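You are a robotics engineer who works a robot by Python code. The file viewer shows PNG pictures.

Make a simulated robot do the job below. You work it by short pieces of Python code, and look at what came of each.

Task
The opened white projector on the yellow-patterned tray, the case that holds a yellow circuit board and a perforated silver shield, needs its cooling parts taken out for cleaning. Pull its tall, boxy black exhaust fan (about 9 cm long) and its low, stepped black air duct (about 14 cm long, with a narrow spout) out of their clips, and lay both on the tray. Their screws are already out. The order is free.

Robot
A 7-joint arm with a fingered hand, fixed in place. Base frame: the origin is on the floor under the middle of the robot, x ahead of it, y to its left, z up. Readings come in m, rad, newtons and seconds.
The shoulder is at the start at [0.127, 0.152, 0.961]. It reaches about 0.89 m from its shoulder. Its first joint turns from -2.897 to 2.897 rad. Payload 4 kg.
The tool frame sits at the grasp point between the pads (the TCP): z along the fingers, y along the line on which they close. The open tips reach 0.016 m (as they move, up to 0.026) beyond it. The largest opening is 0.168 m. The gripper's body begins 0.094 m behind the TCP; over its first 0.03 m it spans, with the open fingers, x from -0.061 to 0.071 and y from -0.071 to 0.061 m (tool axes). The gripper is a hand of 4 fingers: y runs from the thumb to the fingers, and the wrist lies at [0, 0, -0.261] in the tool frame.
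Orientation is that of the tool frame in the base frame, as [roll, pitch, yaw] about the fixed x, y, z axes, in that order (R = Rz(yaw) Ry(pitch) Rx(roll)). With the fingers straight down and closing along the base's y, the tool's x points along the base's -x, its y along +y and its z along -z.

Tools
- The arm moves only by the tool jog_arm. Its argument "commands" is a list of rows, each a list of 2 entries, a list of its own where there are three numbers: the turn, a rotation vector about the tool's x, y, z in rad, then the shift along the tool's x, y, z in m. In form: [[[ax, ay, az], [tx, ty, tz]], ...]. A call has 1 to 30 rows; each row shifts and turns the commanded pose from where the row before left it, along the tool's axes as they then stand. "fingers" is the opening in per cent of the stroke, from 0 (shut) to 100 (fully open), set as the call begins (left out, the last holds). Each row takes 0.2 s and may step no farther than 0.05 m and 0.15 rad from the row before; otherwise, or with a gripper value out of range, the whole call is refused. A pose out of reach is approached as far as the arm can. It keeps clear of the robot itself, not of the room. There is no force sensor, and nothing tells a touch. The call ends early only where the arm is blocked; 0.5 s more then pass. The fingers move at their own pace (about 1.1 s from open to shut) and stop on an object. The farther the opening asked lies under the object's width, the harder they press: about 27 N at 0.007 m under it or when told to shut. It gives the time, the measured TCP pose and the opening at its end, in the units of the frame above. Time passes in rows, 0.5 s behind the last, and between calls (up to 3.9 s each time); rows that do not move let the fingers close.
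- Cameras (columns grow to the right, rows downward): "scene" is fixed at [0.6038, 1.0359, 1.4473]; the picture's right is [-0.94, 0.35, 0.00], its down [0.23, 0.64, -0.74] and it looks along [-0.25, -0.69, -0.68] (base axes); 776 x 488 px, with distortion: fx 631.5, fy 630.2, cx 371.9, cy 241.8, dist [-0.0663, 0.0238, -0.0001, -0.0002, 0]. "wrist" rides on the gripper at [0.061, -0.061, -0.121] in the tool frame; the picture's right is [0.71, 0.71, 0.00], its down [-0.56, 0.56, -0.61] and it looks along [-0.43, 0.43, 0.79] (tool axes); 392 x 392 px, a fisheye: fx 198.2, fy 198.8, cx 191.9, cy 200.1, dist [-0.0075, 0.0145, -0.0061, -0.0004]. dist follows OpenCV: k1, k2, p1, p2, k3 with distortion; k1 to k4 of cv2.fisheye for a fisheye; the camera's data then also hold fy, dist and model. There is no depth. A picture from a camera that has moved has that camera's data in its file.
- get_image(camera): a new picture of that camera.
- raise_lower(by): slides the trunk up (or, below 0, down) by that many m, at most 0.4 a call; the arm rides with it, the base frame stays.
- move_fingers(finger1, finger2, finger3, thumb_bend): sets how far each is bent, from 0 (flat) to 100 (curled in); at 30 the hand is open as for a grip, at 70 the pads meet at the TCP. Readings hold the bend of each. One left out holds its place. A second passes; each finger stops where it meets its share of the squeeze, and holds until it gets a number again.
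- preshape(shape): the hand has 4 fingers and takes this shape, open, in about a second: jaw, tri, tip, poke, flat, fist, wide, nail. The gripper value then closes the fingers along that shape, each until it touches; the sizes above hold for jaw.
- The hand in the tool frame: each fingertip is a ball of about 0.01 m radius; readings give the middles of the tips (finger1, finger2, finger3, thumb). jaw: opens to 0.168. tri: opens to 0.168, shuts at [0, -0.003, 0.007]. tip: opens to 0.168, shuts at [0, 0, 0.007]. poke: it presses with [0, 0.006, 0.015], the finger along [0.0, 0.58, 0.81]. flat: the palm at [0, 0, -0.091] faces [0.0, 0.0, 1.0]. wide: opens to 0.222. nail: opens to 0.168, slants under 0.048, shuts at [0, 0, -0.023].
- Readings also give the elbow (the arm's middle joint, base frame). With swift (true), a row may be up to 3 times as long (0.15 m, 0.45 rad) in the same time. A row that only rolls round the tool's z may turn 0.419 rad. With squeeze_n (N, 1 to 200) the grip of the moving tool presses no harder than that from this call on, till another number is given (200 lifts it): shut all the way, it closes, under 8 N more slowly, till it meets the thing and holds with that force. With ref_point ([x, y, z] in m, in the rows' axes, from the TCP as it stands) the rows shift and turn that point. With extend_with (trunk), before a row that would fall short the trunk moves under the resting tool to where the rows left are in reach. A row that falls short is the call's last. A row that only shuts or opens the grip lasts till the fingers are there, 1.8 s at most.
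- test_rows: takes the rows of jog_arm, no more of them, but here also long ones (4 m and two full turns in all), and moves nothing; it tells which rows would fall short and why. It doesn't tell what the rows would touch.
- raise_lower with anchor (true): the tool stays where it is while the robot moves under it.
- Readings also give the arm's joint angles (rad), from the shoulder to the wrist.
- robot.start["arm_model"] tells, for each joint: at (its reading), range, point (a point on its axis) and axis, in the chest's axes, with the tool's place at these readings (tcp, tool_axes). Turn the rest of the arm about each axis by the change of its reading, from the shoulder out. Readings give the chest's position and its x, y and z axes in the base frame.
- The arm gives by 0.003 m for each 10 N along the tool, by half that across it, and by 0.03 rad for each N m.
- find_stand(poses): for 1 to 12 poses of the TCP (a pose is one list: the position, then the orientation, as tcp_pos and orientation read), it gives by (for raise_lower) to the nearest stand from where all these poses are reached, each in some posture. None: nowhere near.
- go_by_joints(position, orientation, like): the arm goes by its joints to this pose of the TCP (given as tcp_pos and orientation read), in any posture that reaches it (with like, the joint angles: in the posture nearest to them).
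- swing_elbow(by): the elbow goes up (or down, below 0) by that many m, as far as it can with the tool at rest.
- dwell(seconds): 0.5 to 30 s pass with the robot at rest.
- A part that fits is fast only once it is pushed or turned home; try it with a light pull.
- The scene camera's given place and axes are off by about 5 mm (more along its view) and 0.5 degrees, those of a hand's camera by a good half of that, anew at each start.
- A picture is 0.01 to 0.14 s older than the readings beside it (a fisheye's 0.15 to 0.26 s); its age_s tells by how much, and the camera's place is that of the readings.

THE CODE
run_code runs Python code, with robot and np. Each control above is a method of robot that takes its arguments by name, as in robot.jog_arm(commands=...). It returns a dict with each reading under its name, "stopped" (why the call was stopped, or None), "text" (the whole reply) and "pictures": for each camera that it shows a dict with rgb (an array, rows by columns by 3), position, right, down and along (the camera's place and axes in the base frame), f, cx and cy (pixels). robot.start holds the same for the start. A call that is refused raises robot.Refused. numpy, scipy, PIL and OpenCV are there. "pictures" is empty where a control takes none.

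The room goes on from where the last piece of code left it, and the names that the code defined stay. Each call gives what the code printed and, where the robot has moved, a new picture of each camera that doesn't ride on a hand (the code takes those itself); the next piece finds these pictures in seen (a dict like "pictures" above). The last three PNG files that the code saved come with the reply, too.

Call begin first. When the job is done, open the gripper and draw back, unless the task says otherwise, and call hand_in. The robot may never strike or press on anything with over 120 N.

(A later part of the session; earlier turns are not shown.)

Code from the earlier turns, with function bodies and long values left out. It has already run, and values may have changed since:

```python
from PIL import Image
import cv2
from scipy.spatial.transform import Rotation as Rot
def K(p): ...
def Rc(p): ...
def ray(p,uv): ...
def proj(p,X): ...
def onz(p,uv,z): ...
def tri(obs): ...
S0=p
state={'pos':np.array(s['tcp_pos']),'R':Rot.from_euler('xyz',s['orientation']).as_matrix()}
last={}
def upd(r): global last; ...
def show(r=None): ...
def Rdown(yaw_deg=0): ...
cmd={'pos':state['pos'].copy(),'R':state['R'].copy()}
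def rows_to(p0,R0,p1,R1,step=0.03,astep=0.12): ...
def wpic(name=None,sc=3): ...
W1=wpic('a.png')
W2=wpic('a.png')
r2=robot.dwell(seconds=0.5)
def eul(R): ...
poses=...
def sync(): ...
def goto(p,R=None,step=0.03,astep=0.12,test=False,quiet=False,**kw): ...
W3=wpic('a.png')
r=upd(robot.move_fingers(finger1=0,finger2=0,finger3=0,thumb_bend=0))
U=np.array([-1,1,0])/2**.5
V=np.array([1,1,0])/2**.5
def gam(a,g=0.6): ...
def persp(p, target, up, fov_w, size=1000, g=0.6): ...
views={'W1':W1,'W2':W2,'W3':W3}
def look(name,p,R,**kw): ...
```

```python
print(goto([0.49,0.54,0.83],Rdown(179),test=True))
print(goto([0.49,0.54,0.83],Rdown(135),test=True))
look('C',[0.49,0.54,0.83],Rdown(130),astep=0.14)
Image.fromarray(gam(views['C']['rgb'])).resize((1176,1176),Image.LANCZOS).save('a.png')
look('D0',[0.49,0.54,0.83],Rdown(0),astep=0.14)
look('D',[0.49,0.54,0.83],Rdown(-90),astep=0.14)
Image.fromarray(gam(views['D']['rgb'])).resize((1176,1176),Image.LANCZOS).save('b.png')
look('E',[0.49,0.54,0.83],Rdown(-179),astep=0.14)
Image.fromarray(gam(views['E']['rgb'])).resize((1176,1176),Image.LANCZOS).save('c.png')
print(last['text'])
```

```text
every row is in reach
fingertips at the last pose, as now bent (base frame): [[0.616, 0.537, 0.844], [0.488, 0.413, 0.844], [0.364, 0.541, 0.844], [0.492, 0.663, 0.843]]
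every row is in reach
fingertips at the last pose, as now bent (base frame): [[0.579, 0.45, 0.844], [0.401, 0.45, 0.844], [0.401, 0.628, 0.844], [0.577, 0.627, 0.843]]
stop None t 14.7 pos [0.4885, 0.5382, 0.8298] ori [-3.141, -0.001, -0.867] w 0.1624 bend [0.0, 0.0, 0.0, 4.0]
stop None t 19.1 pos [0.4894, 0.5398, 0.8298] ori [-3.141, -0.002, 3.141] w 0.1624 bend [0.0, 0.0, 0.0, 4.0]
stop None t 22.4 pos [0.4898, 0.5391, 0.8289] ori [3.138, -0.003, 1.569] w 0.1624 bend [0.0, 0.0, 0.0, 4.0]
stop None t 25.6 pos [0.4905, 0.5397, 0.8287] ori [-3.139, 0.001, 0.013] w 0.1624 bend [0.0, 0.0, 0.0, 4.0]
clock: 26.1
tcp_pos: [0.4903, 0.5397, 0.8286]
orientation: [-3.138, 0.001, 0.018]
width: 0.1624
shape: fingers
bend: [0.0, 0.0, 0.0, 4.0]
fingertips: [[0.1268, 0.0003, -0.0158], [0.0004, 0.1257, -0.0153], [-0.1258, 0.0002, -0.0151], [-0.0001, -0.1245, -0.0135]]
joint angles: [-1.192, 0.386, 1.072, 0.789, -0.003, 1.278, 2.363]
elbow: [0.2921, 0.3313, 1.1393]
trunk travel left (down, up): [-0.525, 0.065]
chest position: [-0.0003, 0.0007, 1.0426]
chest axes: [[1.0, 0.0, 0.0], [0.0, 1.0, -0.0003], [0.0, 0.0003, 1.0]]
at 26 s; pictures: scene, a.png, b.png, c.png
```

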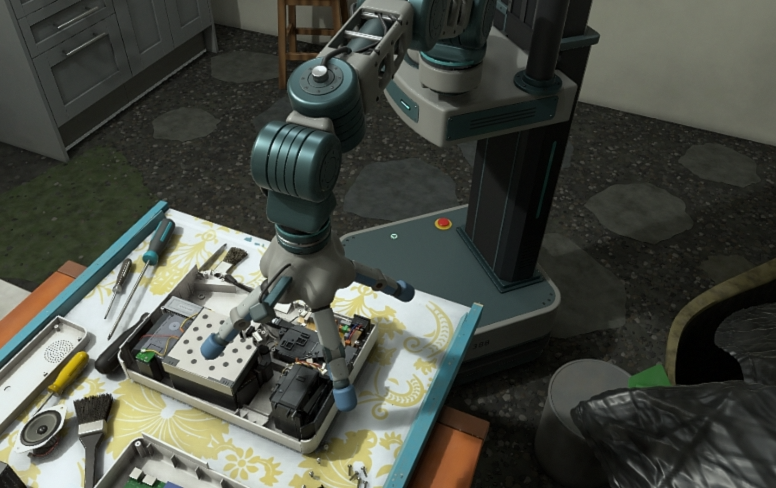

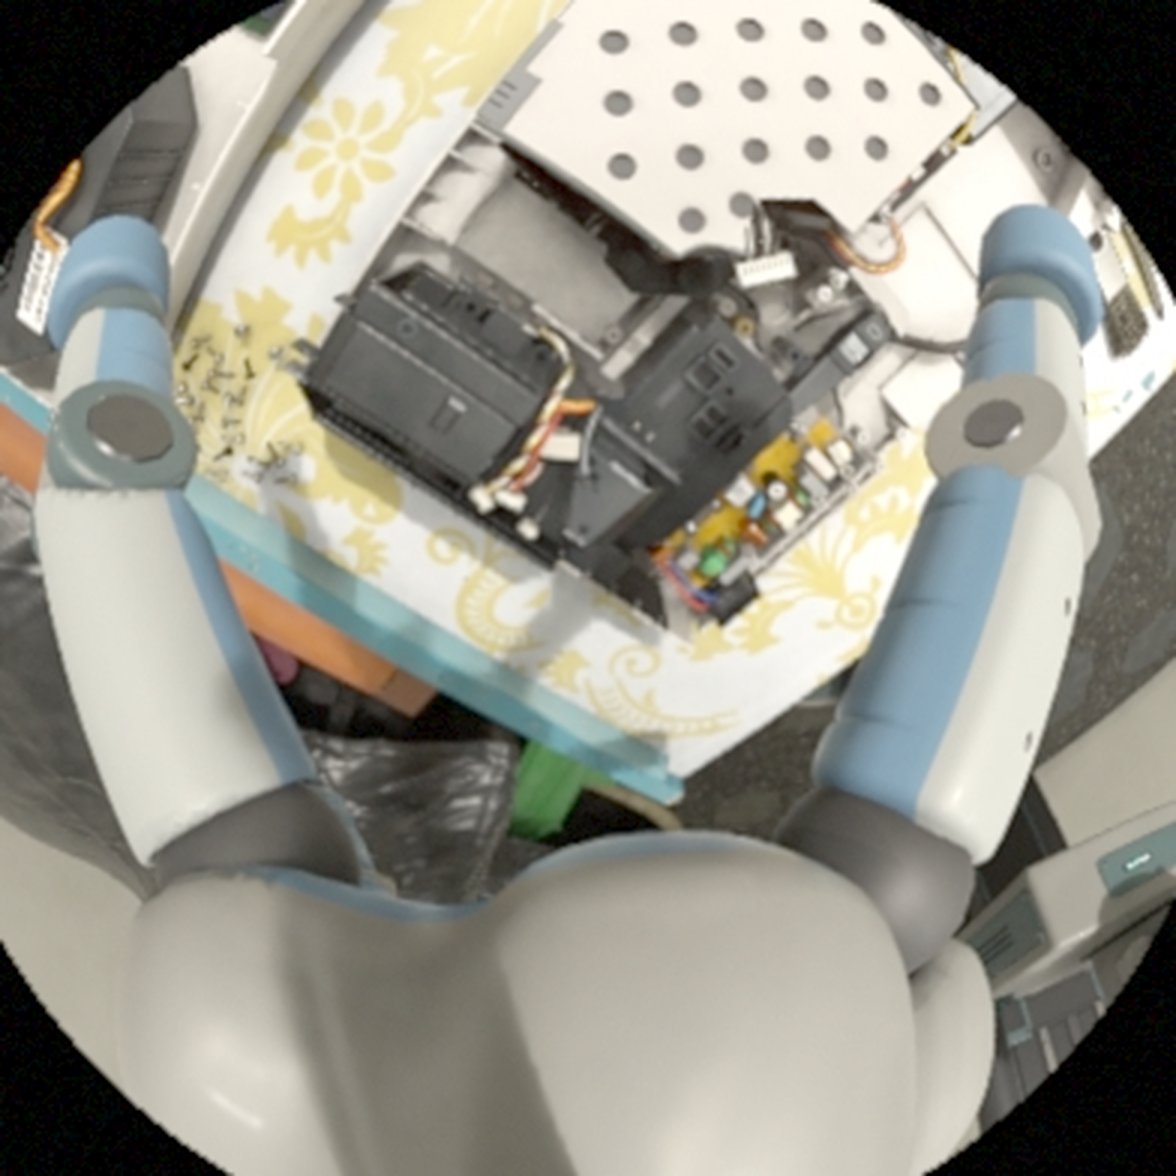

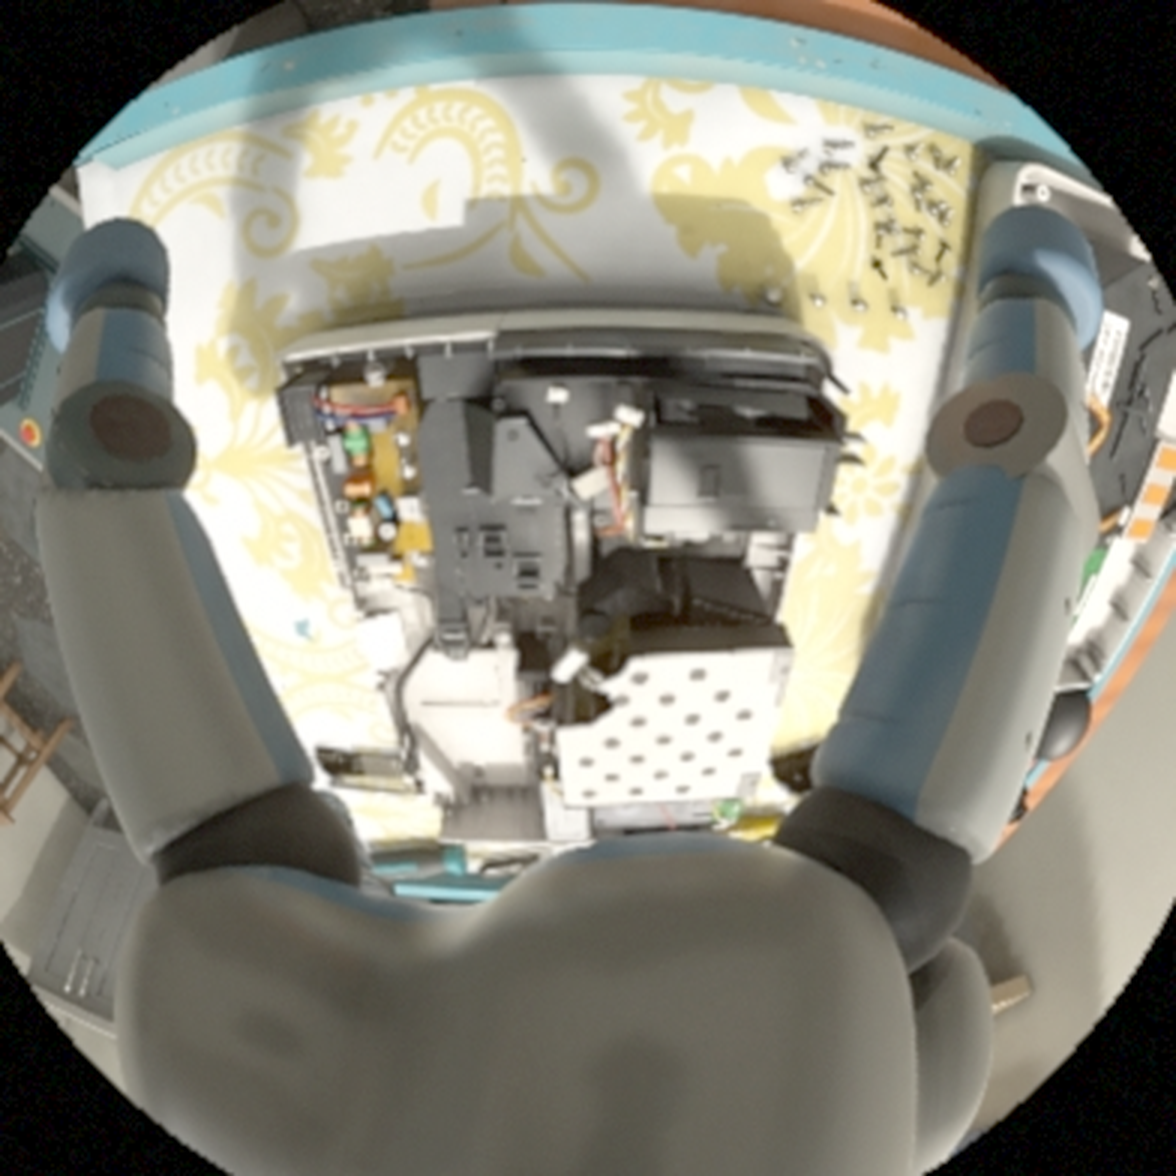

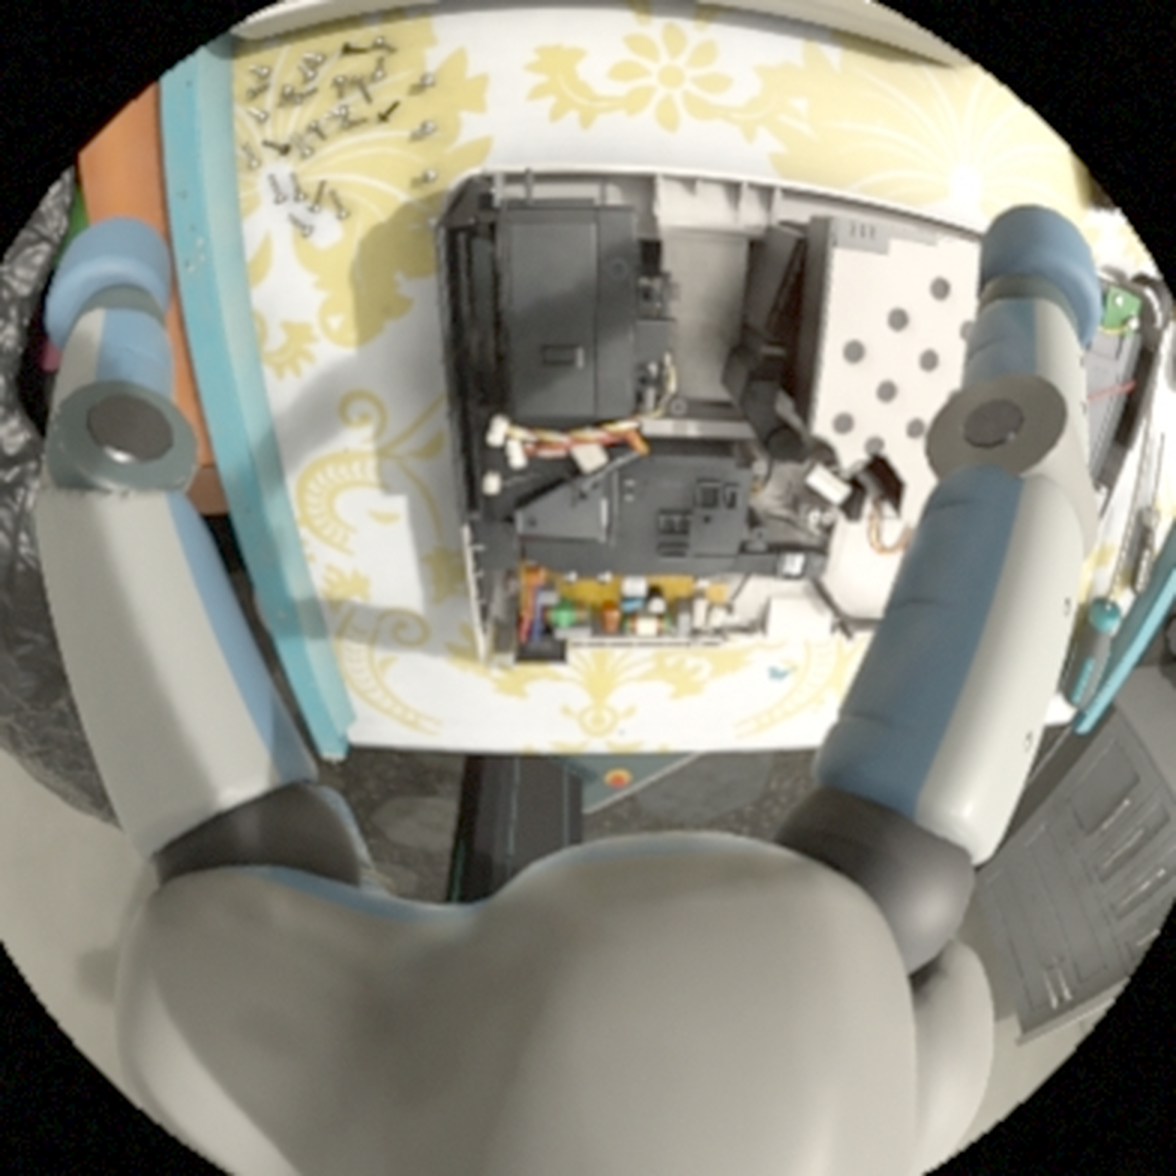

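```python
pts={
'plug':dict(A=(694,470),B=(582,575),C=(528,526),D=(558,396),E=(491,483)),
'ring':dict(A=(410,397),B=(629,279),C=(743,325)),
'flower':dict(B=(262,385),C=(347,148),E=(672,76)),
'blue':dict(A=(288,80),B=(943,194),D=(303,628),E=(778,672)),
'dimple':dict(B=(364,503),C=(408,327),E=(617,267)),
'clip':dict(A=(620,607),B=(441,543),C=(450,415),D=(710,480),E=(562,356)),
'hole':dict(A=(660,430),B=(623,548),C=(585,528),D=(511,435),E=(532,521)),
'wring':dict(A=(497,242),B=(780,388),C=(777,490)),
'green':dict(A=(622,221),B=(779,488),C=(712,563),D=(356,440),E=(565,615)),
'dsq':dict(A=(496,375),B=(661,382),C=(712,423),D=(492,541),E=(672,521)),
'conn':dict(A=(354,477),B=(574,238),C=(765,269),D=(571,665),E=(828,485)),
'conn2':dict(A=(598,497),B=(551,497),C=(560,446),D=(590,483),E=(588,458)),
'spout':dict(A=(340,309),B=(740,212),C=(852,349),E=(792,562)),
}
def px3(q): return ((q[0]+.5)/3-.5,(q[1]+.5)/3-.5)
def uvz(X): X=np.array(X); return np.array([X@U,X@V,X[2]])
def xyz(u,v,z): return U*u+V*v+np.array([0,0,z])
for k,o in pts.items():
    X,e=tri([(views[n],px3(q)) for n,q in o.items()]); print(k,X,uvz(X),e)
from scipy.optimize import least_squares
def corr(p,h):
    q=dict(p);R=Rc(p);R2=R@Rot.from_rotvec(h[:3]).as_matrix()
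    q['position']=np.array(p['position'])+R@h[3:6];q['right'],q['down'],q['along']=R2.T
    return q
names=list(pts)
X0=np.array([tri([(views[n],px3(q)) for n,q in pts[k].items()])[0] for k in names])
def res(x):
    h=x[:6];X=x[6:].reshape(-1,3);out=[]
    for i,k in enumerate(names):
        for n,q in pts[k].items(): out+=list((proj(corr(views[n],h),X[i])[0]-px3(q))/0.6)
    return np.r_[out,h[:3]/0.005,h[3:]/0.003]
sol=least_squares(res,np.r_[np.zeros(6),X0.ravel()],loss='soft_l1')
print(sol.x[:6],np.sqrt(np.mean(sol.fun**2)))
for k,X in zip(names,sol.x[6:].reshape(-1,3)): print(k,uvz(X))
```

```text
plug [0.4677 0.5563 0.7682] [0.0627 0.7241 0.7682] [0.0026, 0.0012, 0.0018, 0.0022, 0.0024]
ring [0.5303 0.472  0.735 ] [-0.0412  0.7087  0.735 ] [0.0024, 0.0006, 0.0028]
flower [0.6167 0.6188 0.7001] [0.0015 0.8736 0.7001] [0.0025, 0.001, 0.002]
blue [0.4673 0.3337 0.6983] [-0.0945  0.5664  0.6983] [0.0029, 0.0016, 0.002, 0.0027]
dimple [0.5466 0.5822 0.7799] [0.0252 0.7982 0.7799] [0.0018, 0.0006, 0.0015]
clip [0.5181 0.5734 0.7822] [0.0391 0.7718 0.7822] [0.0033, 0.0015, 0.0011, 0.0021, 0.0019]
hole [0.4663 0.5365 0.7694] [0.0496 0.7091 0.7694] [0.0025, 0.0013, 0.0013, 0.0025, 0.0015]
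wring [0.4636 0.4572 0.7414] [-0.0046  0.6511  0.7414] [0.0019, 0.0007, 0.0025]
green [0.4278 0.4823 0.7401] [0.0386 0.6436 0.7401] [0.0034, 0.0011, 0.0029, 0.002, 0.0011]
dsq [0.4958 0.4885 0.7468] [-0.0052  0.696   0.7468] [0.0031, 0.0018, 0.0013, 0.0022, 0.0026]
conn [0.5541 0.4734 0.765 ] [-0.0571  0.7266  0.765 ] [0.0025, 0.0015, 0.0018, 0.0011, 0.0015]
conn2 [0.4978 0.541  0.7682] [0.0305 0.7346 0.7682] [0.0031, 0.0019, 0.0025, 0.0024, 0.0025]
spout [0.5209 0.4267 0.732 ] [-0.0666  0.67    0.732 ] [0.0017, 0.0025, 0.002, 0.0022]
[ 0.0004  0.0011 -0.0014  0.0016 -0.0109 -0.0025] 0.8954269263244709
plug [0.0662 0.7233 0.743 ]
ring [-0.049   0.7057  0.7049]
flower [-0.0027  0.8892  0.6679]
blue [-0.1089  0.5486  0.665 ]
dimple [0.0233 0.8054 0.7563]
clip [0.0398 0.7766 0.7586]
hole [0.0516 0.7068 0.744 ]
wring [-0.0081  0.6414  0.712 ]
green [0.0389 0.6337 0.7114]
dsq [-0.0095  0.6924  0.7188]
conn [-0.0672  0.7267  0.7394]
conn2 [0.0303 0.7354 0.7422]
spout [-0.0778  0.6632  0.7024]
at 26 s; pictures: none, as the robot has not moved
```

```python
views['S0']=S0
def ortho(p,z,u0,u1,v0,v1,res=0.001,g=None):
    us=np.arange(u0,u1,res)+res/2;vs=np.arange(v0,v1,res)+res/2
    X=us[None,:,None]*U+vs[:,None,None]*V+np.array([0,0,z])
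    uv=proj(p,X.reshape(-1,3)).reshape(len(vs),len(us),2).astype(np.float32)
    im=cv2.remap(p['rgb'],uv[...,0],uv[...,1],cv2.INTER_CUBIC)
    return gam(im,g) if g else im
# rows grow with v (away from robot), columns with u
box=(-0.35,0.25,0.45,1.0)
O={n:ortho(views[n],0.70,*box) for n in views}
def feat(im):
    a=im.astype(np.float32)+5
    return (a[...,2]/(a[...,0]+a[...,1])*2).astype(np.float32)
F={n:cv2.GaussianBlur(feat(O[n]),(0,0),1.0) for n in O}
tracks=[]
for ref in ['W2','E','D','A','S0']:
    cs=cv2.goodFeaturesToTrack(F[ref],200,0.01,14,blockSize=11)[:,0]
    for c in cs.astype(int):
        x,y=c;h=14;m=12
        if min(x,y)<h+m+1 or x>=F[ref].shape[1]-h-m-1 or y>=F[ref].shape[0]-h-m-1: continue
        if O[ref][y-h:y+h+1,x-h:x+h+1,0].min()<95: continue
        T=F[ref][y-h:y+h+1,x-h:x+h+1]
        if T.std()<0.05: continue
        t={}
        for n in F:
            M=cv2.matchTemplate(F[n][y-h-m:y+h+m+1,x-h-m:x+h+m+1],T,cv2.TM_CCOEFF_NORMED)
            j,i=np.unravel_index(M.argmax(),M.shape)
            if M[j,i]<0.88 or not(0<i<2*m and 0<j<2*m): continue
            dx=0.5*(M[j,i-1]-M[j,i+1])/(M[j,i-1]-2*M[j,i]+M[j,i+1]);dy=0.5*(M[j-1,i]-M[j+1,i])/(M[j-1,i]-2*M[j,i]+M[j+1,i])
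            X=xyz(box[0]+(x+i-m+dx+.5)*.001,box[2]+(y+j-m+dy+.5)*.001,0.70)
            t[n]=proj(views[n],X)[0]
        if len(t)>=4: tracks.append(t)
print(len(tracks),{n:sum(n in t for t in tracks) for n in views})
vn=list(views)
def rays(p,uvs): return np.array([ray(p,q)[1] for q in uvs])@Rc(p)
obs={n:(np.array([i for i,t in enumerate(tracks) if n in t]),rays(views[n],[t[n] for t in tracks if n in t])) for n in vn}
def cams(x):
    out={}
    for i,n in enumerate(vn):
        out[n]=corr(views[n],x[6:12]) if n=='S0' else corr(corr(views[n],x[:6]),x[13+6*i:19+6*i])
    return out
def res(x,pr=False):
    C=cams(x);P={};S=np.zeros((len(tracks),3));N=np.zeros(len(tracks))
    for n in vn:
        idx,d=obs[n];d=d@Rc(C[n]).T;o=C[n]['position'];P[n]=o+d*((x[12]-o[2])/d[:,2])[:,None]
        S[idx]+=P[n];N[idx]+=1
    S/=N[:,None];out=[]
    for n in vn:
        e=(P[n]-S[obs[n][0]])[:,:2]/0.0007
        if pr: print(n,np.round(np.median(np.abs(e))*.7,2),end='; ')
        out.append((e/(1+(e/2)**2)**.25).ravel()*0.5)
    pv=x[13:].reshape(-1,6)
    return np.r_[np.concatenate(out),x[:3]/0.004,x[3:6]/0.002,x[6:9]/0.008,x[9:12]/0.005,(pv[:,:3]/0.0015).ravel(),(pv[:,3:]/0.0005).ravel()]
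x0=np.zeros(13+6*len(vn));x0[12]=0.70
sol=least_squares(res,x0,x_scale=0.001);x=sol.x
print(x[:13]);print(x[13:].reshape(-1,6));res(x,True)
C=cams(x);HE=x[:6].copy();HS=x[6:12].copy();ZT=x[12]
print()
for k,o in pts.items():
    X,e=tri([(C[n],px3(q)) for n,q in o.items()]); print(k,uvz(X),e)
```

```text
189 {'W1': 175, 'W2': 184, 'W3': 149, 'A': 165, 'B': 145, 'C': 139, 'D0': 162, 'D': 153, 'E': 145, 'S0': 84}
[-0.0005  0.0029 -0.0014  0.002  -0.0003  0.0009 -0.0055  0.0038 -0.0043
  0.007  -0.0033 -0.0043  0.7024]
[[ 0.0045  0.0016  0.0026  0.0008 -0.0009 -0.0008]
 [-0.0009  0.0005 -0.0001  0.0002 -0.      0.0007]
 [-0.0012  0.0003 -0.0006 -0.0001  0.0005  0.0001]
 [ 0.0002  0.0001 -0.0009 -0.0001 -0.0002 -0.0004]
 [-0.0015 -0.0009 -0.0007 -0.0005 -0.0001  0.0012]
 [ 0.0009  0.0003 -0.0015  0.0001 -0.0004 -0.0001]
 [-0.0007 -0.0009 -0.0005 -0.0003  0.0006 -0.0007]
 [-0.0016 -0.0007  0.0006 -0.0002  0.0009 -0.    ]
 [ 0.0003  0.0001  0.0009  0.0002 -0.0003 -0.    ]
 [ 0.      0.      0.      0.      0.      0.    ]]
W1 0.14; W2 0.1; W3 0.11; A 0.11; B 0.19; C 0.17; D0 0.11; D 0.12; E 0.13; S0 0.12; 
plug [0.0617 0.7237 0.7684] [0.0005, 0.0005, 0.0009, 0.0004, 0.0004]
ring [-0.0407  0.7078  0.735 ] [0.0003, 0.0003, 0.0005]
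flower [0.0005 0.8711 0.7021] [0.0002, 0.0003, 0.0001]
blue [-0.0939  0.5686  0.7001] [0.0005, 0.0004, 0.0004, 0.0003]
dimple [0.0238 0.7966 0.7802] [0.0002, 0.0003, 0.0004]
clip [0.0385 0.7712 0.7824] [0.0004, 0.0005, 0.0009, 0.0012, 0.0004]
hole [0.0487 0.7089 0.7696] [0.0007, 0.0005, 0.0007, 0.0001, 0.0006]
wring [-0.0044  0.6504  0.7411] [0.0003, 0.0003, 0.0]
green [0.0374 0.6438 0.7406] [0.0004, 0.0004, 0.0009, 0.0002, 0.0009]
dsq [-0.0058  0.6962  0.7476] [0.0008, 0.0002, 0.0021, 0.0001, 0.0016]
conn [-0.057   0.7268  0.7659] [0.0005, 0.0006, 0.0003, 0.0013, 0.0007]
conn2 [0.0298 0.7343 0.7685] [0.0004, 0.0005, 0.0006, 0.0007, 0.0012]
spout [-0.0667  0.6701  0.7324] [0.0014, 0.0015, 0.0006, 0.0004]
at 26 s; pictures: none, as the robot has not moved
```

```python
from PIL import ImageDraw
def grid(p,z,b=(-0.10,0.11,0.61,0.85),res=0.00025,g=0.55,lines=True):
    im=Image.fromarray(ortho(p,z,*b,res=res,g=g));d=ImageDraw.Draw(im,'RGBA')
    for u in np.arange(np.ceil(b[0]*100),b[1]*100):
        X=(u/100-b[0])/res
        d.line([(X,0),(X,im.size[1] if lines else 8)],fill=(0,255,255,50 if u%5 else 110));d.text((X+2,2),'%d'%(u*10),fill=(255,0,0,255))
    for v in np.arange(np.ceil(b[2]*100),b[3]*100):
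        Y=(v/100-b[2])/res
        d.line([(0,Y),(im.size[0] if lines else 8,Y)],fill=(0,255,255,50 if v%5 else 110));d.text((2,Y+2),'%d'%(v*10),fill=(255,0,0,255))
    return im
def side(ims):
    W=sum(i.size[0] for i in ims);H=max(i.size[1] for i in ims);o=Image.new('RGB',(W,H));x=0
    for i in ims:o.paste(i,(x,0));x+=i.size[0]
    return o
for n in ['A','B','C','D','E']: print(n,uvz(C[n]['position']))
side([grid(C['E'],0.781),grid(C['D'],0.781)]).save('a.png')
side([grid(C['A'],0.769),grid(C['B'],0.769)]).save('b.png')
side([grid(C['A'],0.746),grid(C['B'],0.746)]).save('c.png')
```

```text
A [0.0221 0.6391 0.9495]
B [-0.0661  0.7249  0.9491]
C [-0.0319  0.7802  0.9495]
D [0.1214 0.7288 0.9491]
E [0.0348 0.8133 0.9487]
at 26 s; pictures: a.png, b.png, c.png
```

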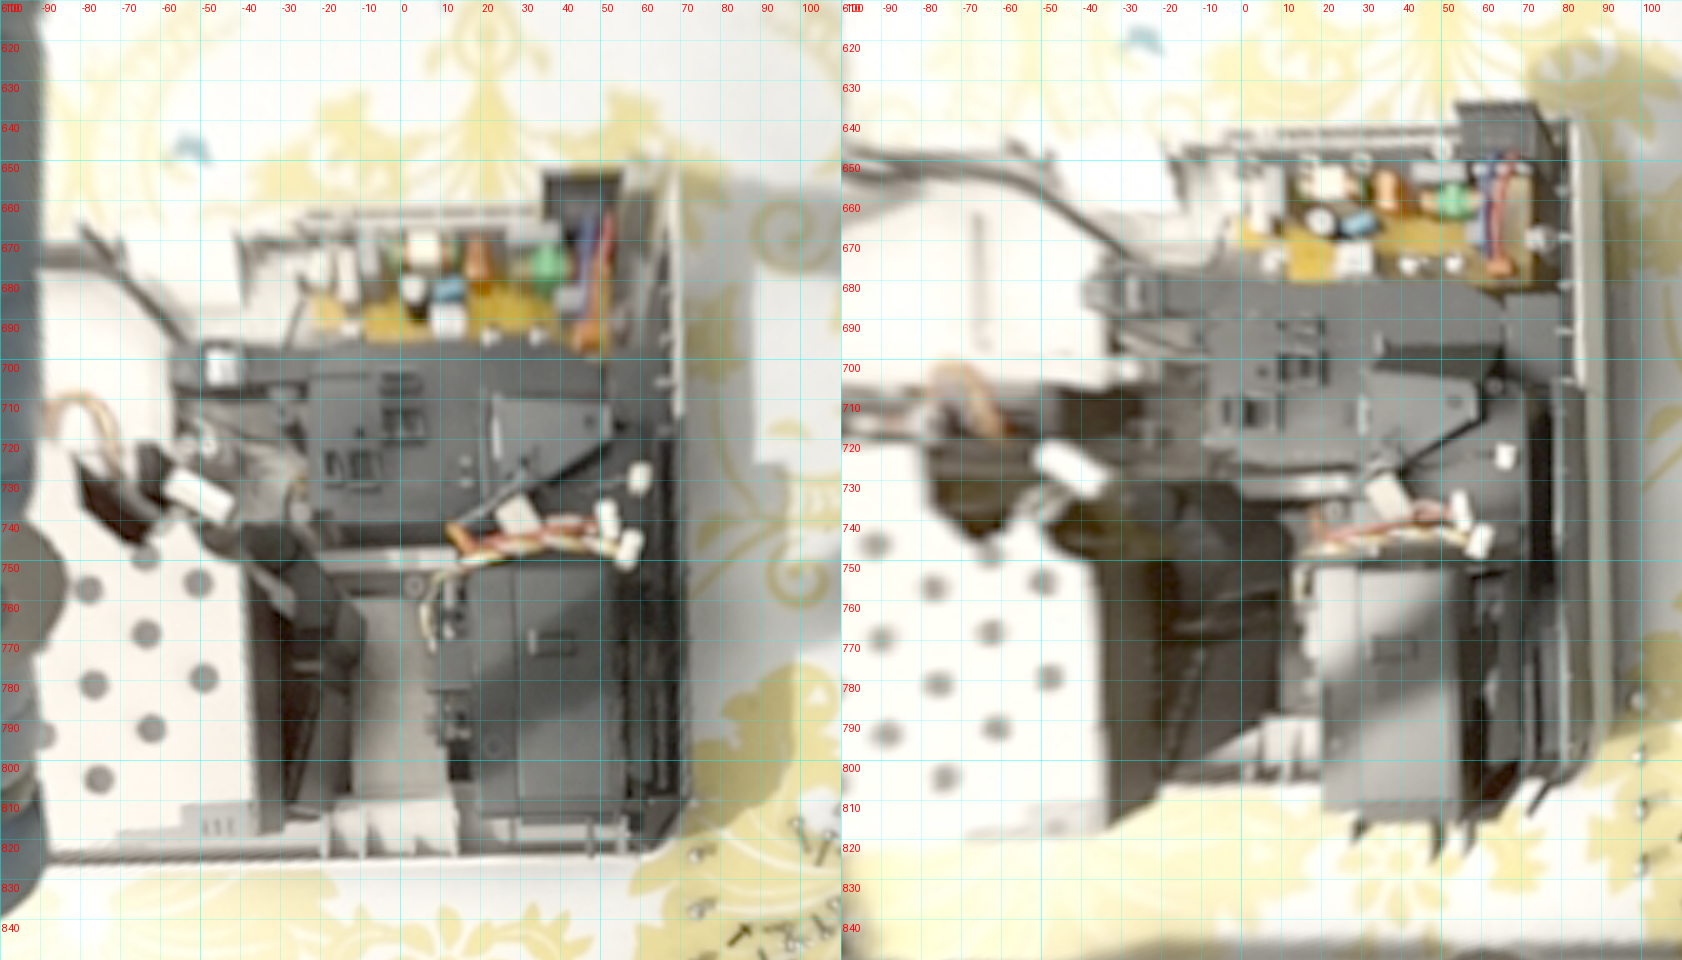

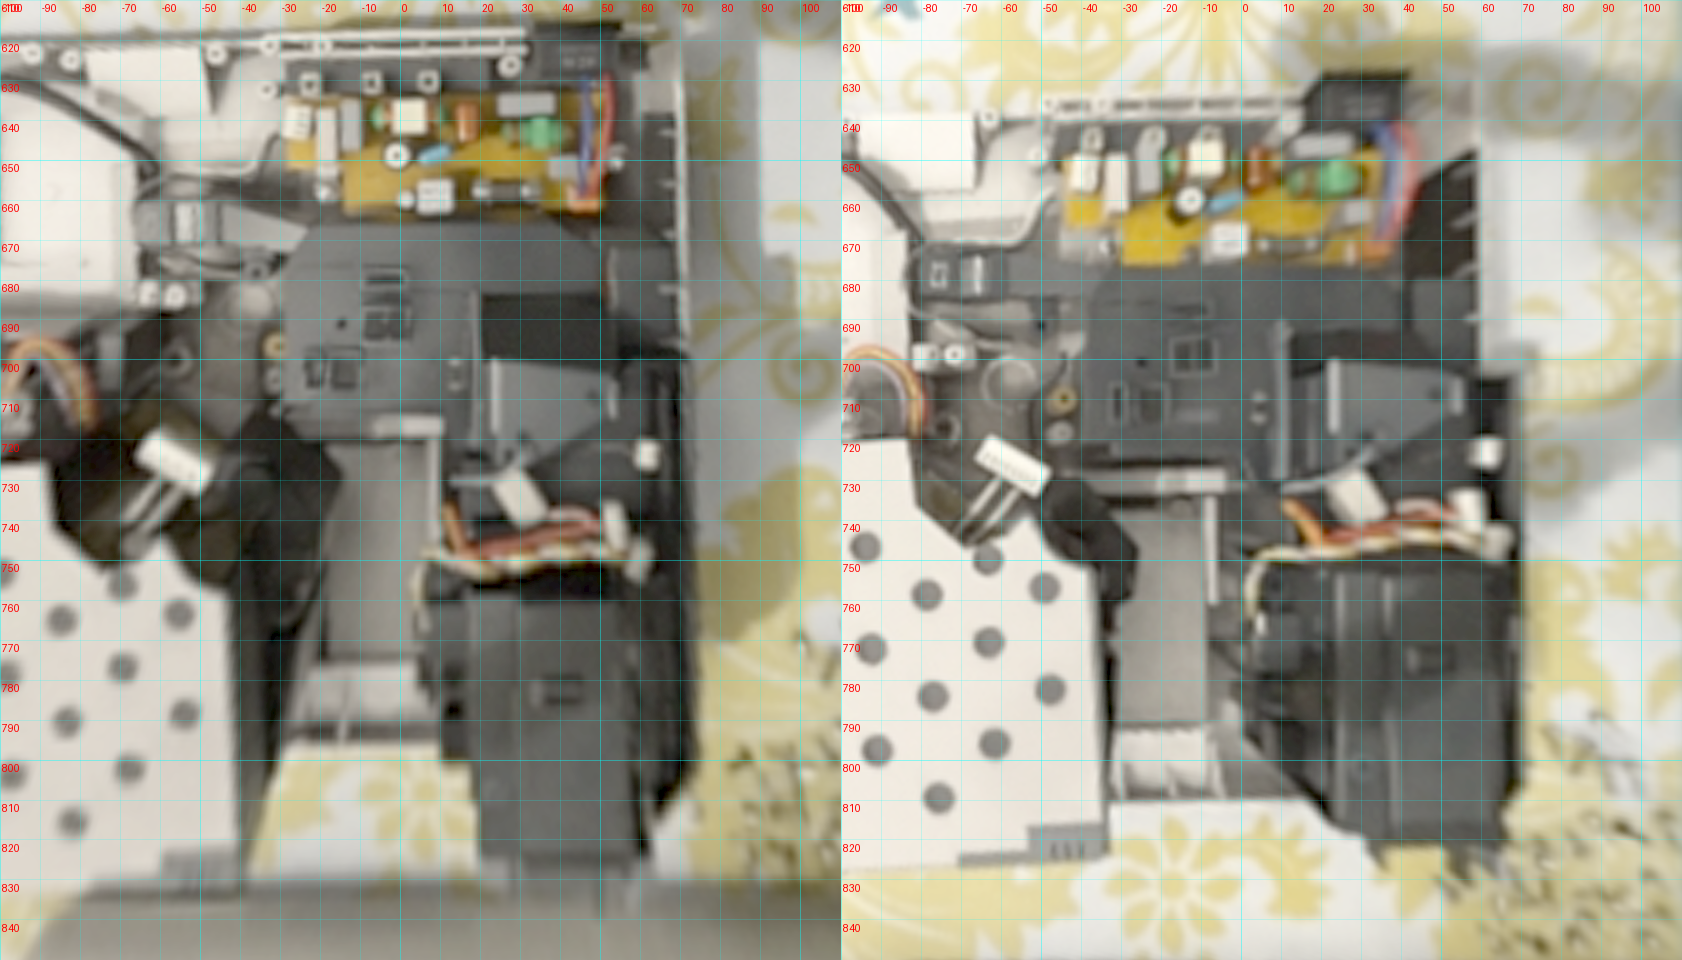

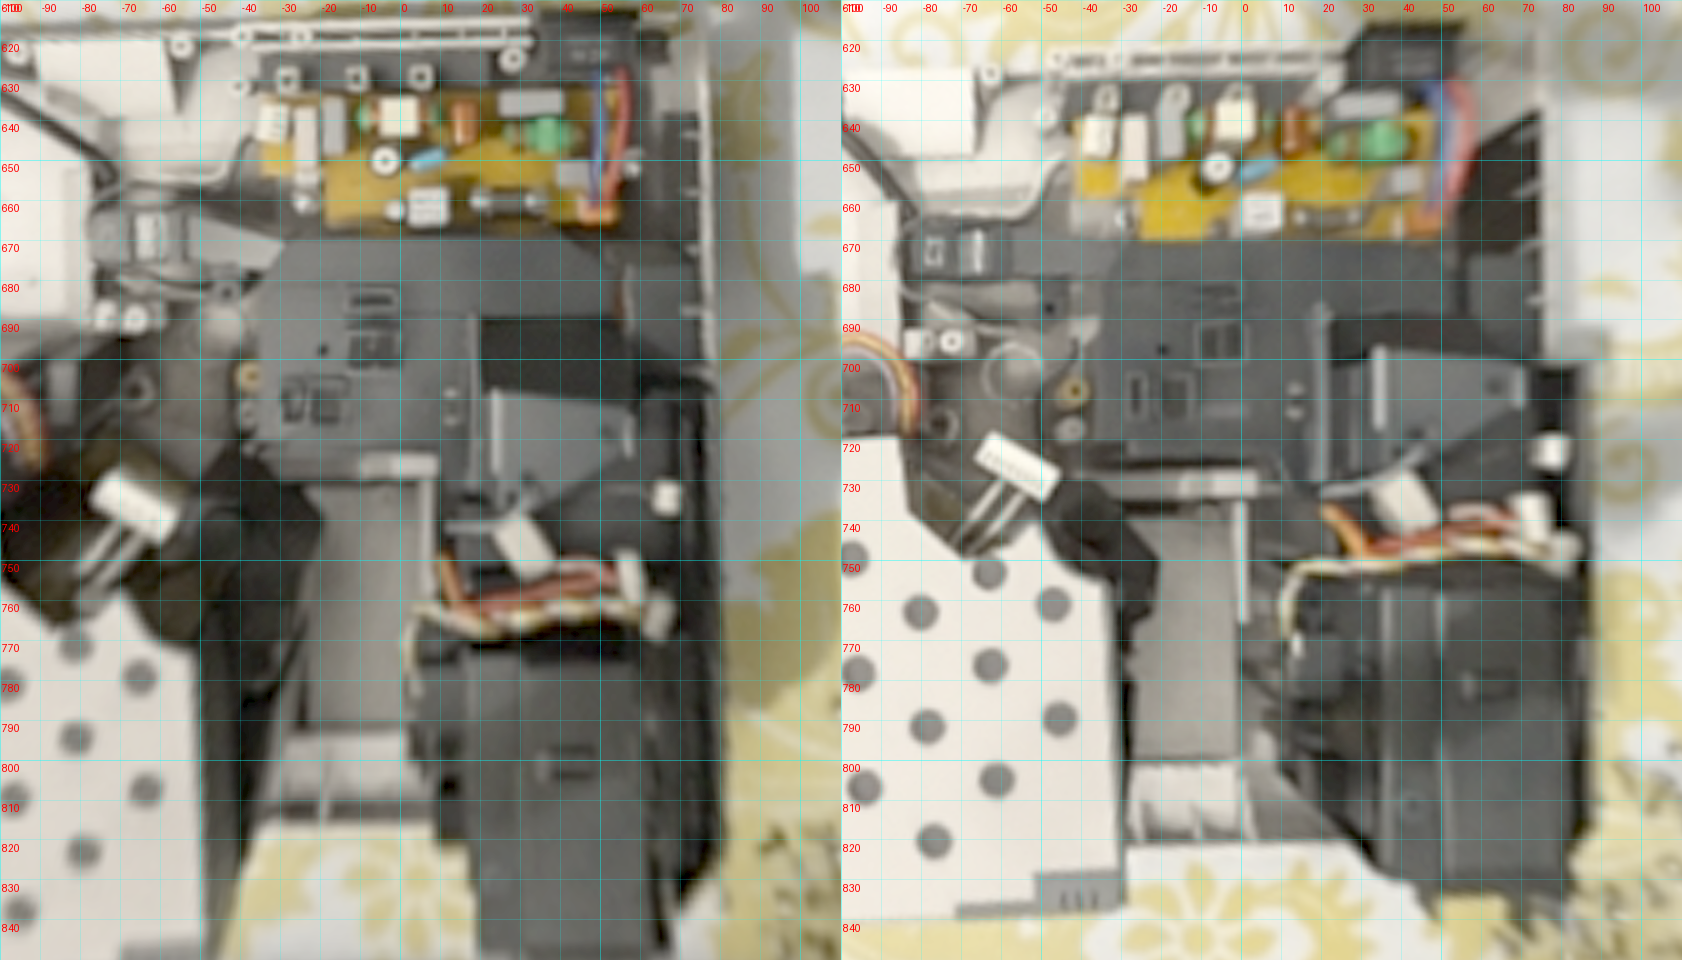

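```python
def look2(name,u,v,z,yaw,**kw):
    look(name,xyz(u,v,z),Rdown(yaw),astep=0.14,quiet=True,**kw);C[name]=corr(views[name],HE);return C[name]
for nm,a in [('E2',(0.065,0.735,0.81,-179)),('E3',(0.0,0.74,0.81,-179)),('E4',(0.03,0.66,0.81,-179)),
             ('F1',(0.06,0.73,0.81,-135)),('D2',(0.09,0.73,0.81,-90)),('D3',(-0.01,0.745,0.81,-90)),('D4',(-0.02,0.69,0.81,-90)),('D5',(0.08,0.67,0.81,-90)),
             ('F2',(0.05,0.68,0.81,-45)),('A2',(0.03,0.66,0.81,0)),('A3',(-0.04,0.68,0.81,0)),('A4',(0.06,0.74,0.81,0)),('F3',(0.0,0.68,0.81,45)),('B2',(-0.02,0.70,0.81,90)),('B3',(0.07,0.735,0.81,90))]:
    look2(nm,*a)
show()
Z=np.array([0,0,1.])
def pv(n,t,w=0.16,size=800,g=0.55,up=Z): return Image.fromarray(persp(C[n],xyz(*t),up,w,size,g))
side([pv('D2',(0.05,0.77,0.76)),pv('F1',(0.05,0.77,0.76))]).save('a.png')
side([pv('A2',(0.01,0.70,0.75),0.18),pv('F2',(0.02,0.70,0.75),0.18)]).save('b.png')
side([pv('F3',(0.01,0.70,0.75),0.18),pv('B2',(0.02,0.74,0.75),0.18)]).save('c.png')
```

```text
stop None t 52.9 pos [0.4697, 0.569, 0.8086] ori [3.141, 0.001, -1.574] w 0.1624 bend [0.0, 0.0, 0.0, 4.0]
at 53 s; pictures: scene, a.png, b.png, c.png
```

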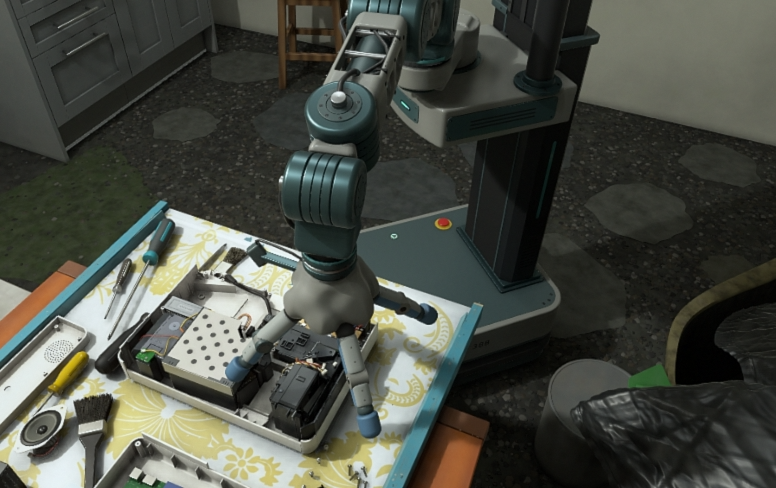

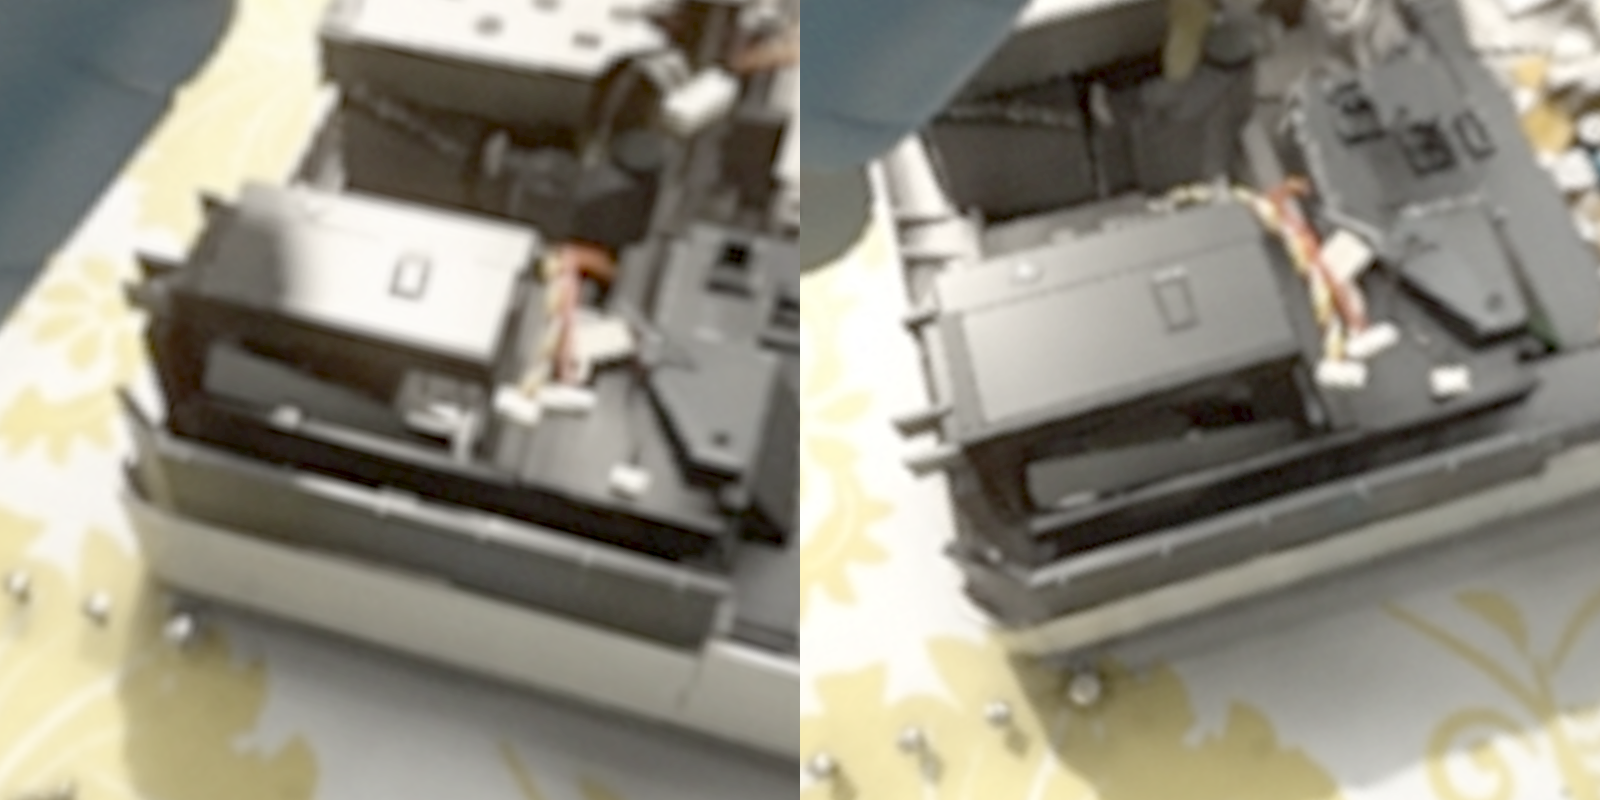

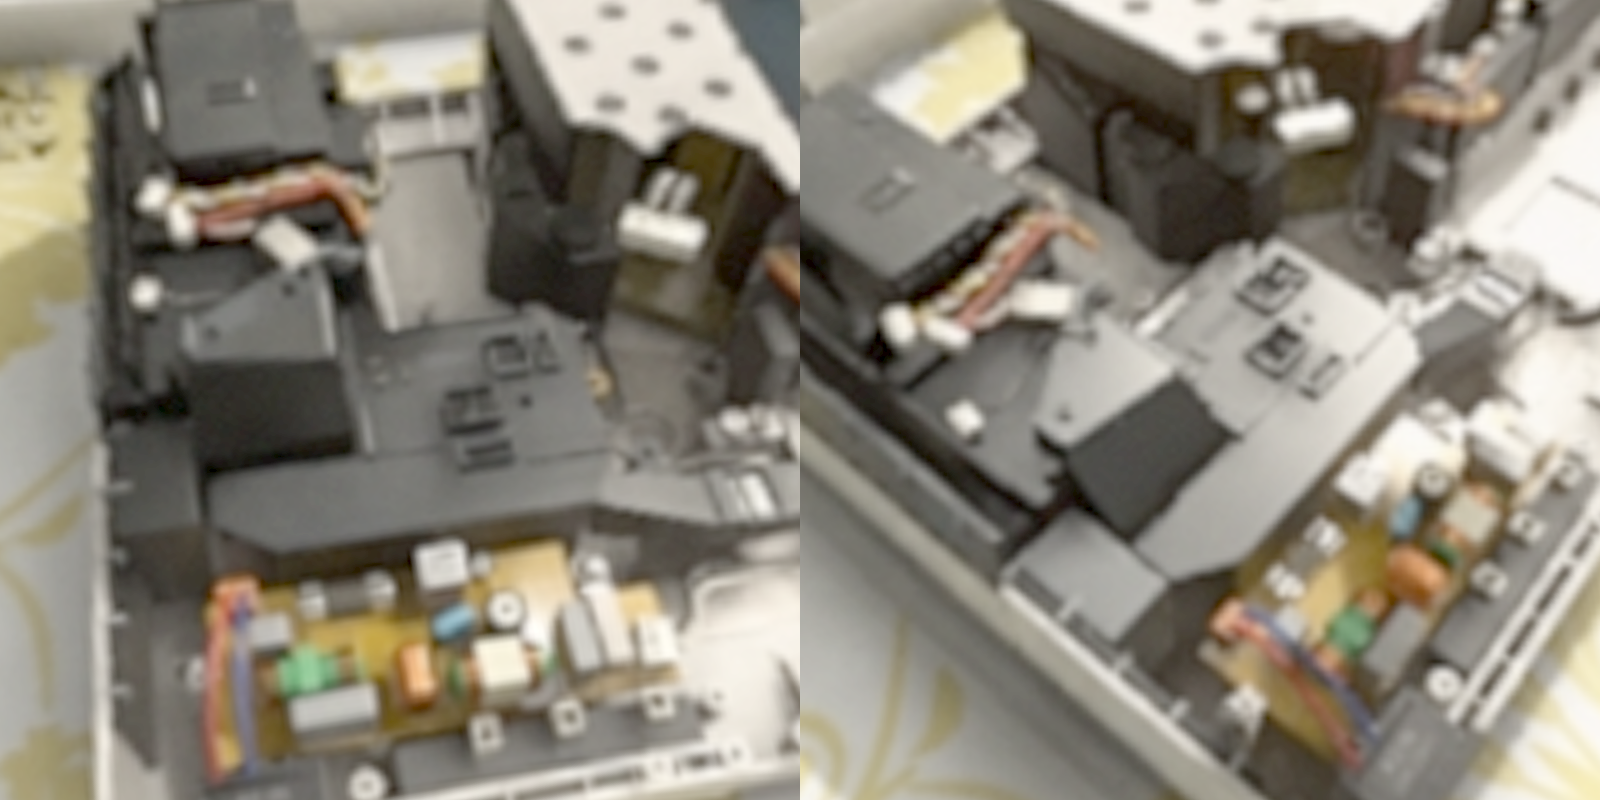

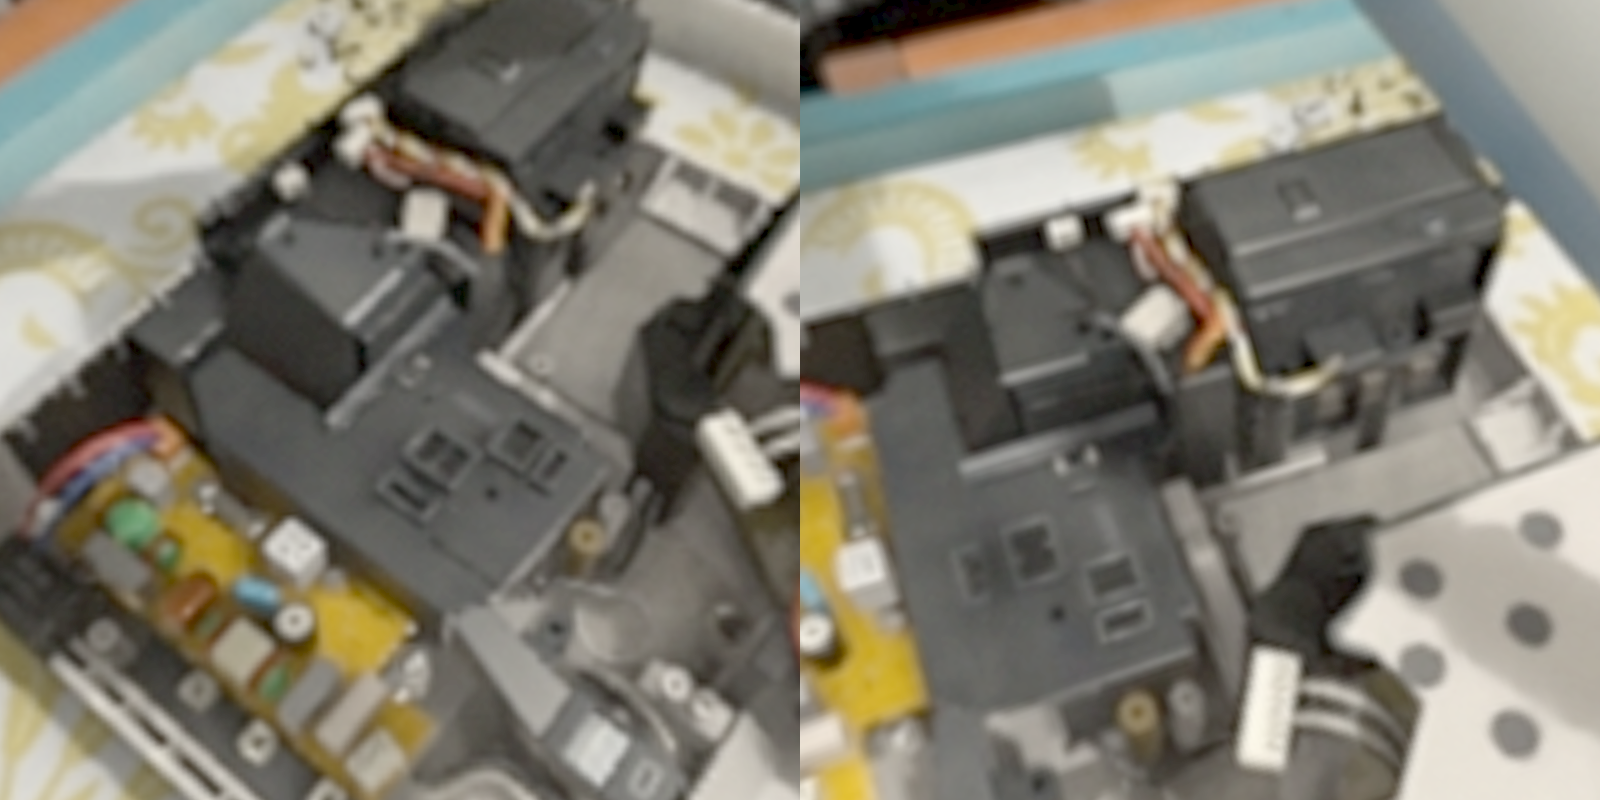

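```python
import time
from scipy import ndimage as ndi
def handmask():
    m=np.zeros((392,392),np.uint8)
    poly=np.array([(190,235),(185,480),(320,770),(390,885),(500,880),(600,825),(760,825),(810,770),(920,470),(955,240),(1000,195),(1090,215),(1176,420),(1176,1176),(0,1176),(0,400),(60,210),(130,205)])/3
    cv2.fillPoly(m,[poly.astype(np.int32)],1)
    yy,xx=np.mgrid[:392,:392];m[np.hypot(xx-191.9,yy-200)>212]=1
    return cv2.dilate(m,np.ones((5,5),np.uint8))
HM=handmask()
def sweep(names,b,zs,res=0.001,win=1.6):
    us=np.arange(b[0],b[1],res)+res/2;vs=np.arange(b[2],b[3],res)+res/2
    G={n:np.log(C[n]['rgb'].astype(np.float32).mean(2)+6) for n in names}
    pos=np.array([C[n]['position'] for n in names]);D=np.linalg.norm(pos[:,None]-pos[None],axis=2)
    pairs=[(i,j) for i in range(len(names)) for j in range(i) if 0.025<D[i,j]<0.11]
    vol=[]
    bl=lambda a:cv2.GaussianBlur(a,(0,0),win)
    for z in zs:
        X=(us[None,:,None]*U+vs[:,None,None]*V+np.array([0,0,z])).reshape(-1,3);I=[]
        for n in names:
            uv=proj(C[n],X).reshape(len(vs),len(us),2).astype(np.float32)
            a=cv2.remap(G[n],uv[...,0],uv[...,1],cv2.INTER_LINEAR);m=cv2.remap(HM,uv[...,0],uv[...,1],cv2.INTER_NEAREST,borderValue=1)==0
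            mu=bl(a);I.append((a,mu,bl(a*a)-mu*mu,m))
        S=0;N=0
        for i,j in pairs:
            a,ma,va,m1=I[i];c,mc,vc,m2=I[j]
            ncc=(bl(a*c)-ma*mc)/np.sqrt((np.maximum(va,0)+3e-4)*(np.maximum(vc,0)+3e-4));m=m1&m2
            S=S+np.clip(ncc,0,1)**2*m;N=N+m
        vol.append(S/(N+3))
    return np.array(vol),us,vs
t0=time.time()
nm=[n for n in C if n not in('S0','W1','W2','W3')]
zs=np.arange(0.700,0.790,0.001);B=(-0.10,0.10,0.61,0.84)
vol,us,vs=sweep(nm,B,zs);print(time.time()-t0)
vs_=ndi.gaussian_filter(vol,(0.7,0.5,0.5));H=zs[vs_.argmax(0)];Q=vs_.max(0)
def hshow(H,Q,b,lo=0.70,hi=0.79,sc=5,thr=0.12):
    c=cv2.applyColorMap(np.clip((H-lo)/(hi-lo)*255,0,255).astype(np.uint8),cv2.COLORMAP_TURBO)[...,::-1].copy();c[Q<thr]=0
    im=Image.fromarray(c).resize((c.shape[1]*sc,c.shape[0]*sc),Image.NEAREST);d=ImageDraw.Draw(im,'RGBA');res=0.001/sc
    for u in np.arange(np.ceil(b[0]*100),b[1]*100):
        X=(u/100-b[0])/res;d.line([(X,0),(X,im.size[1])],fill=(255,255,255,60));d.text((X+2,2),'%d'%(u*10),fill=(255,255,255,255))
    for v in np.arange(np.ceil(b[2]*100),b[3]*100):
        Y=(v/100-b[2])/res;d.line([(0,Y),(im.size[0],Y)],fill=(255,255,255,60));d.text((2,Y+2),'%d'%(v*10),fill=(255,255,255,255))
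    bar=cv2.applyColorMap(np.linspace(255,0,im.size[1]).astype(np.uint8)[:,None].repeat(50,1),cv2.COLORMAP_TURBO)[...,::-1].copy();bar=Image.fromarray(bar);d=ImageDraw.Draw(bar)
    for z in np.arange(lo,hi,0.01): d.text((2,(hi-z)/(hi-lo)*im.size[1]-10),'_%d'%round(z*1000),fill=(255,255,255))
    return side([im,bar])
hshow(H,Q,B).save('a.png')
side([pv('B3',(0.04,0.77,0.76),0.14),pv('D3',(0.04,0.77,0.76),0.14)]).save('b.png')
side([pv('E2',(0.04,0.75,0.76),0.16),pv('E3',(0.0,0.73,0.75),0.16)]).save('c.png')
```

```text
7.593108892440796
at 53 s; pictures: a.png, b.png, c.png
```

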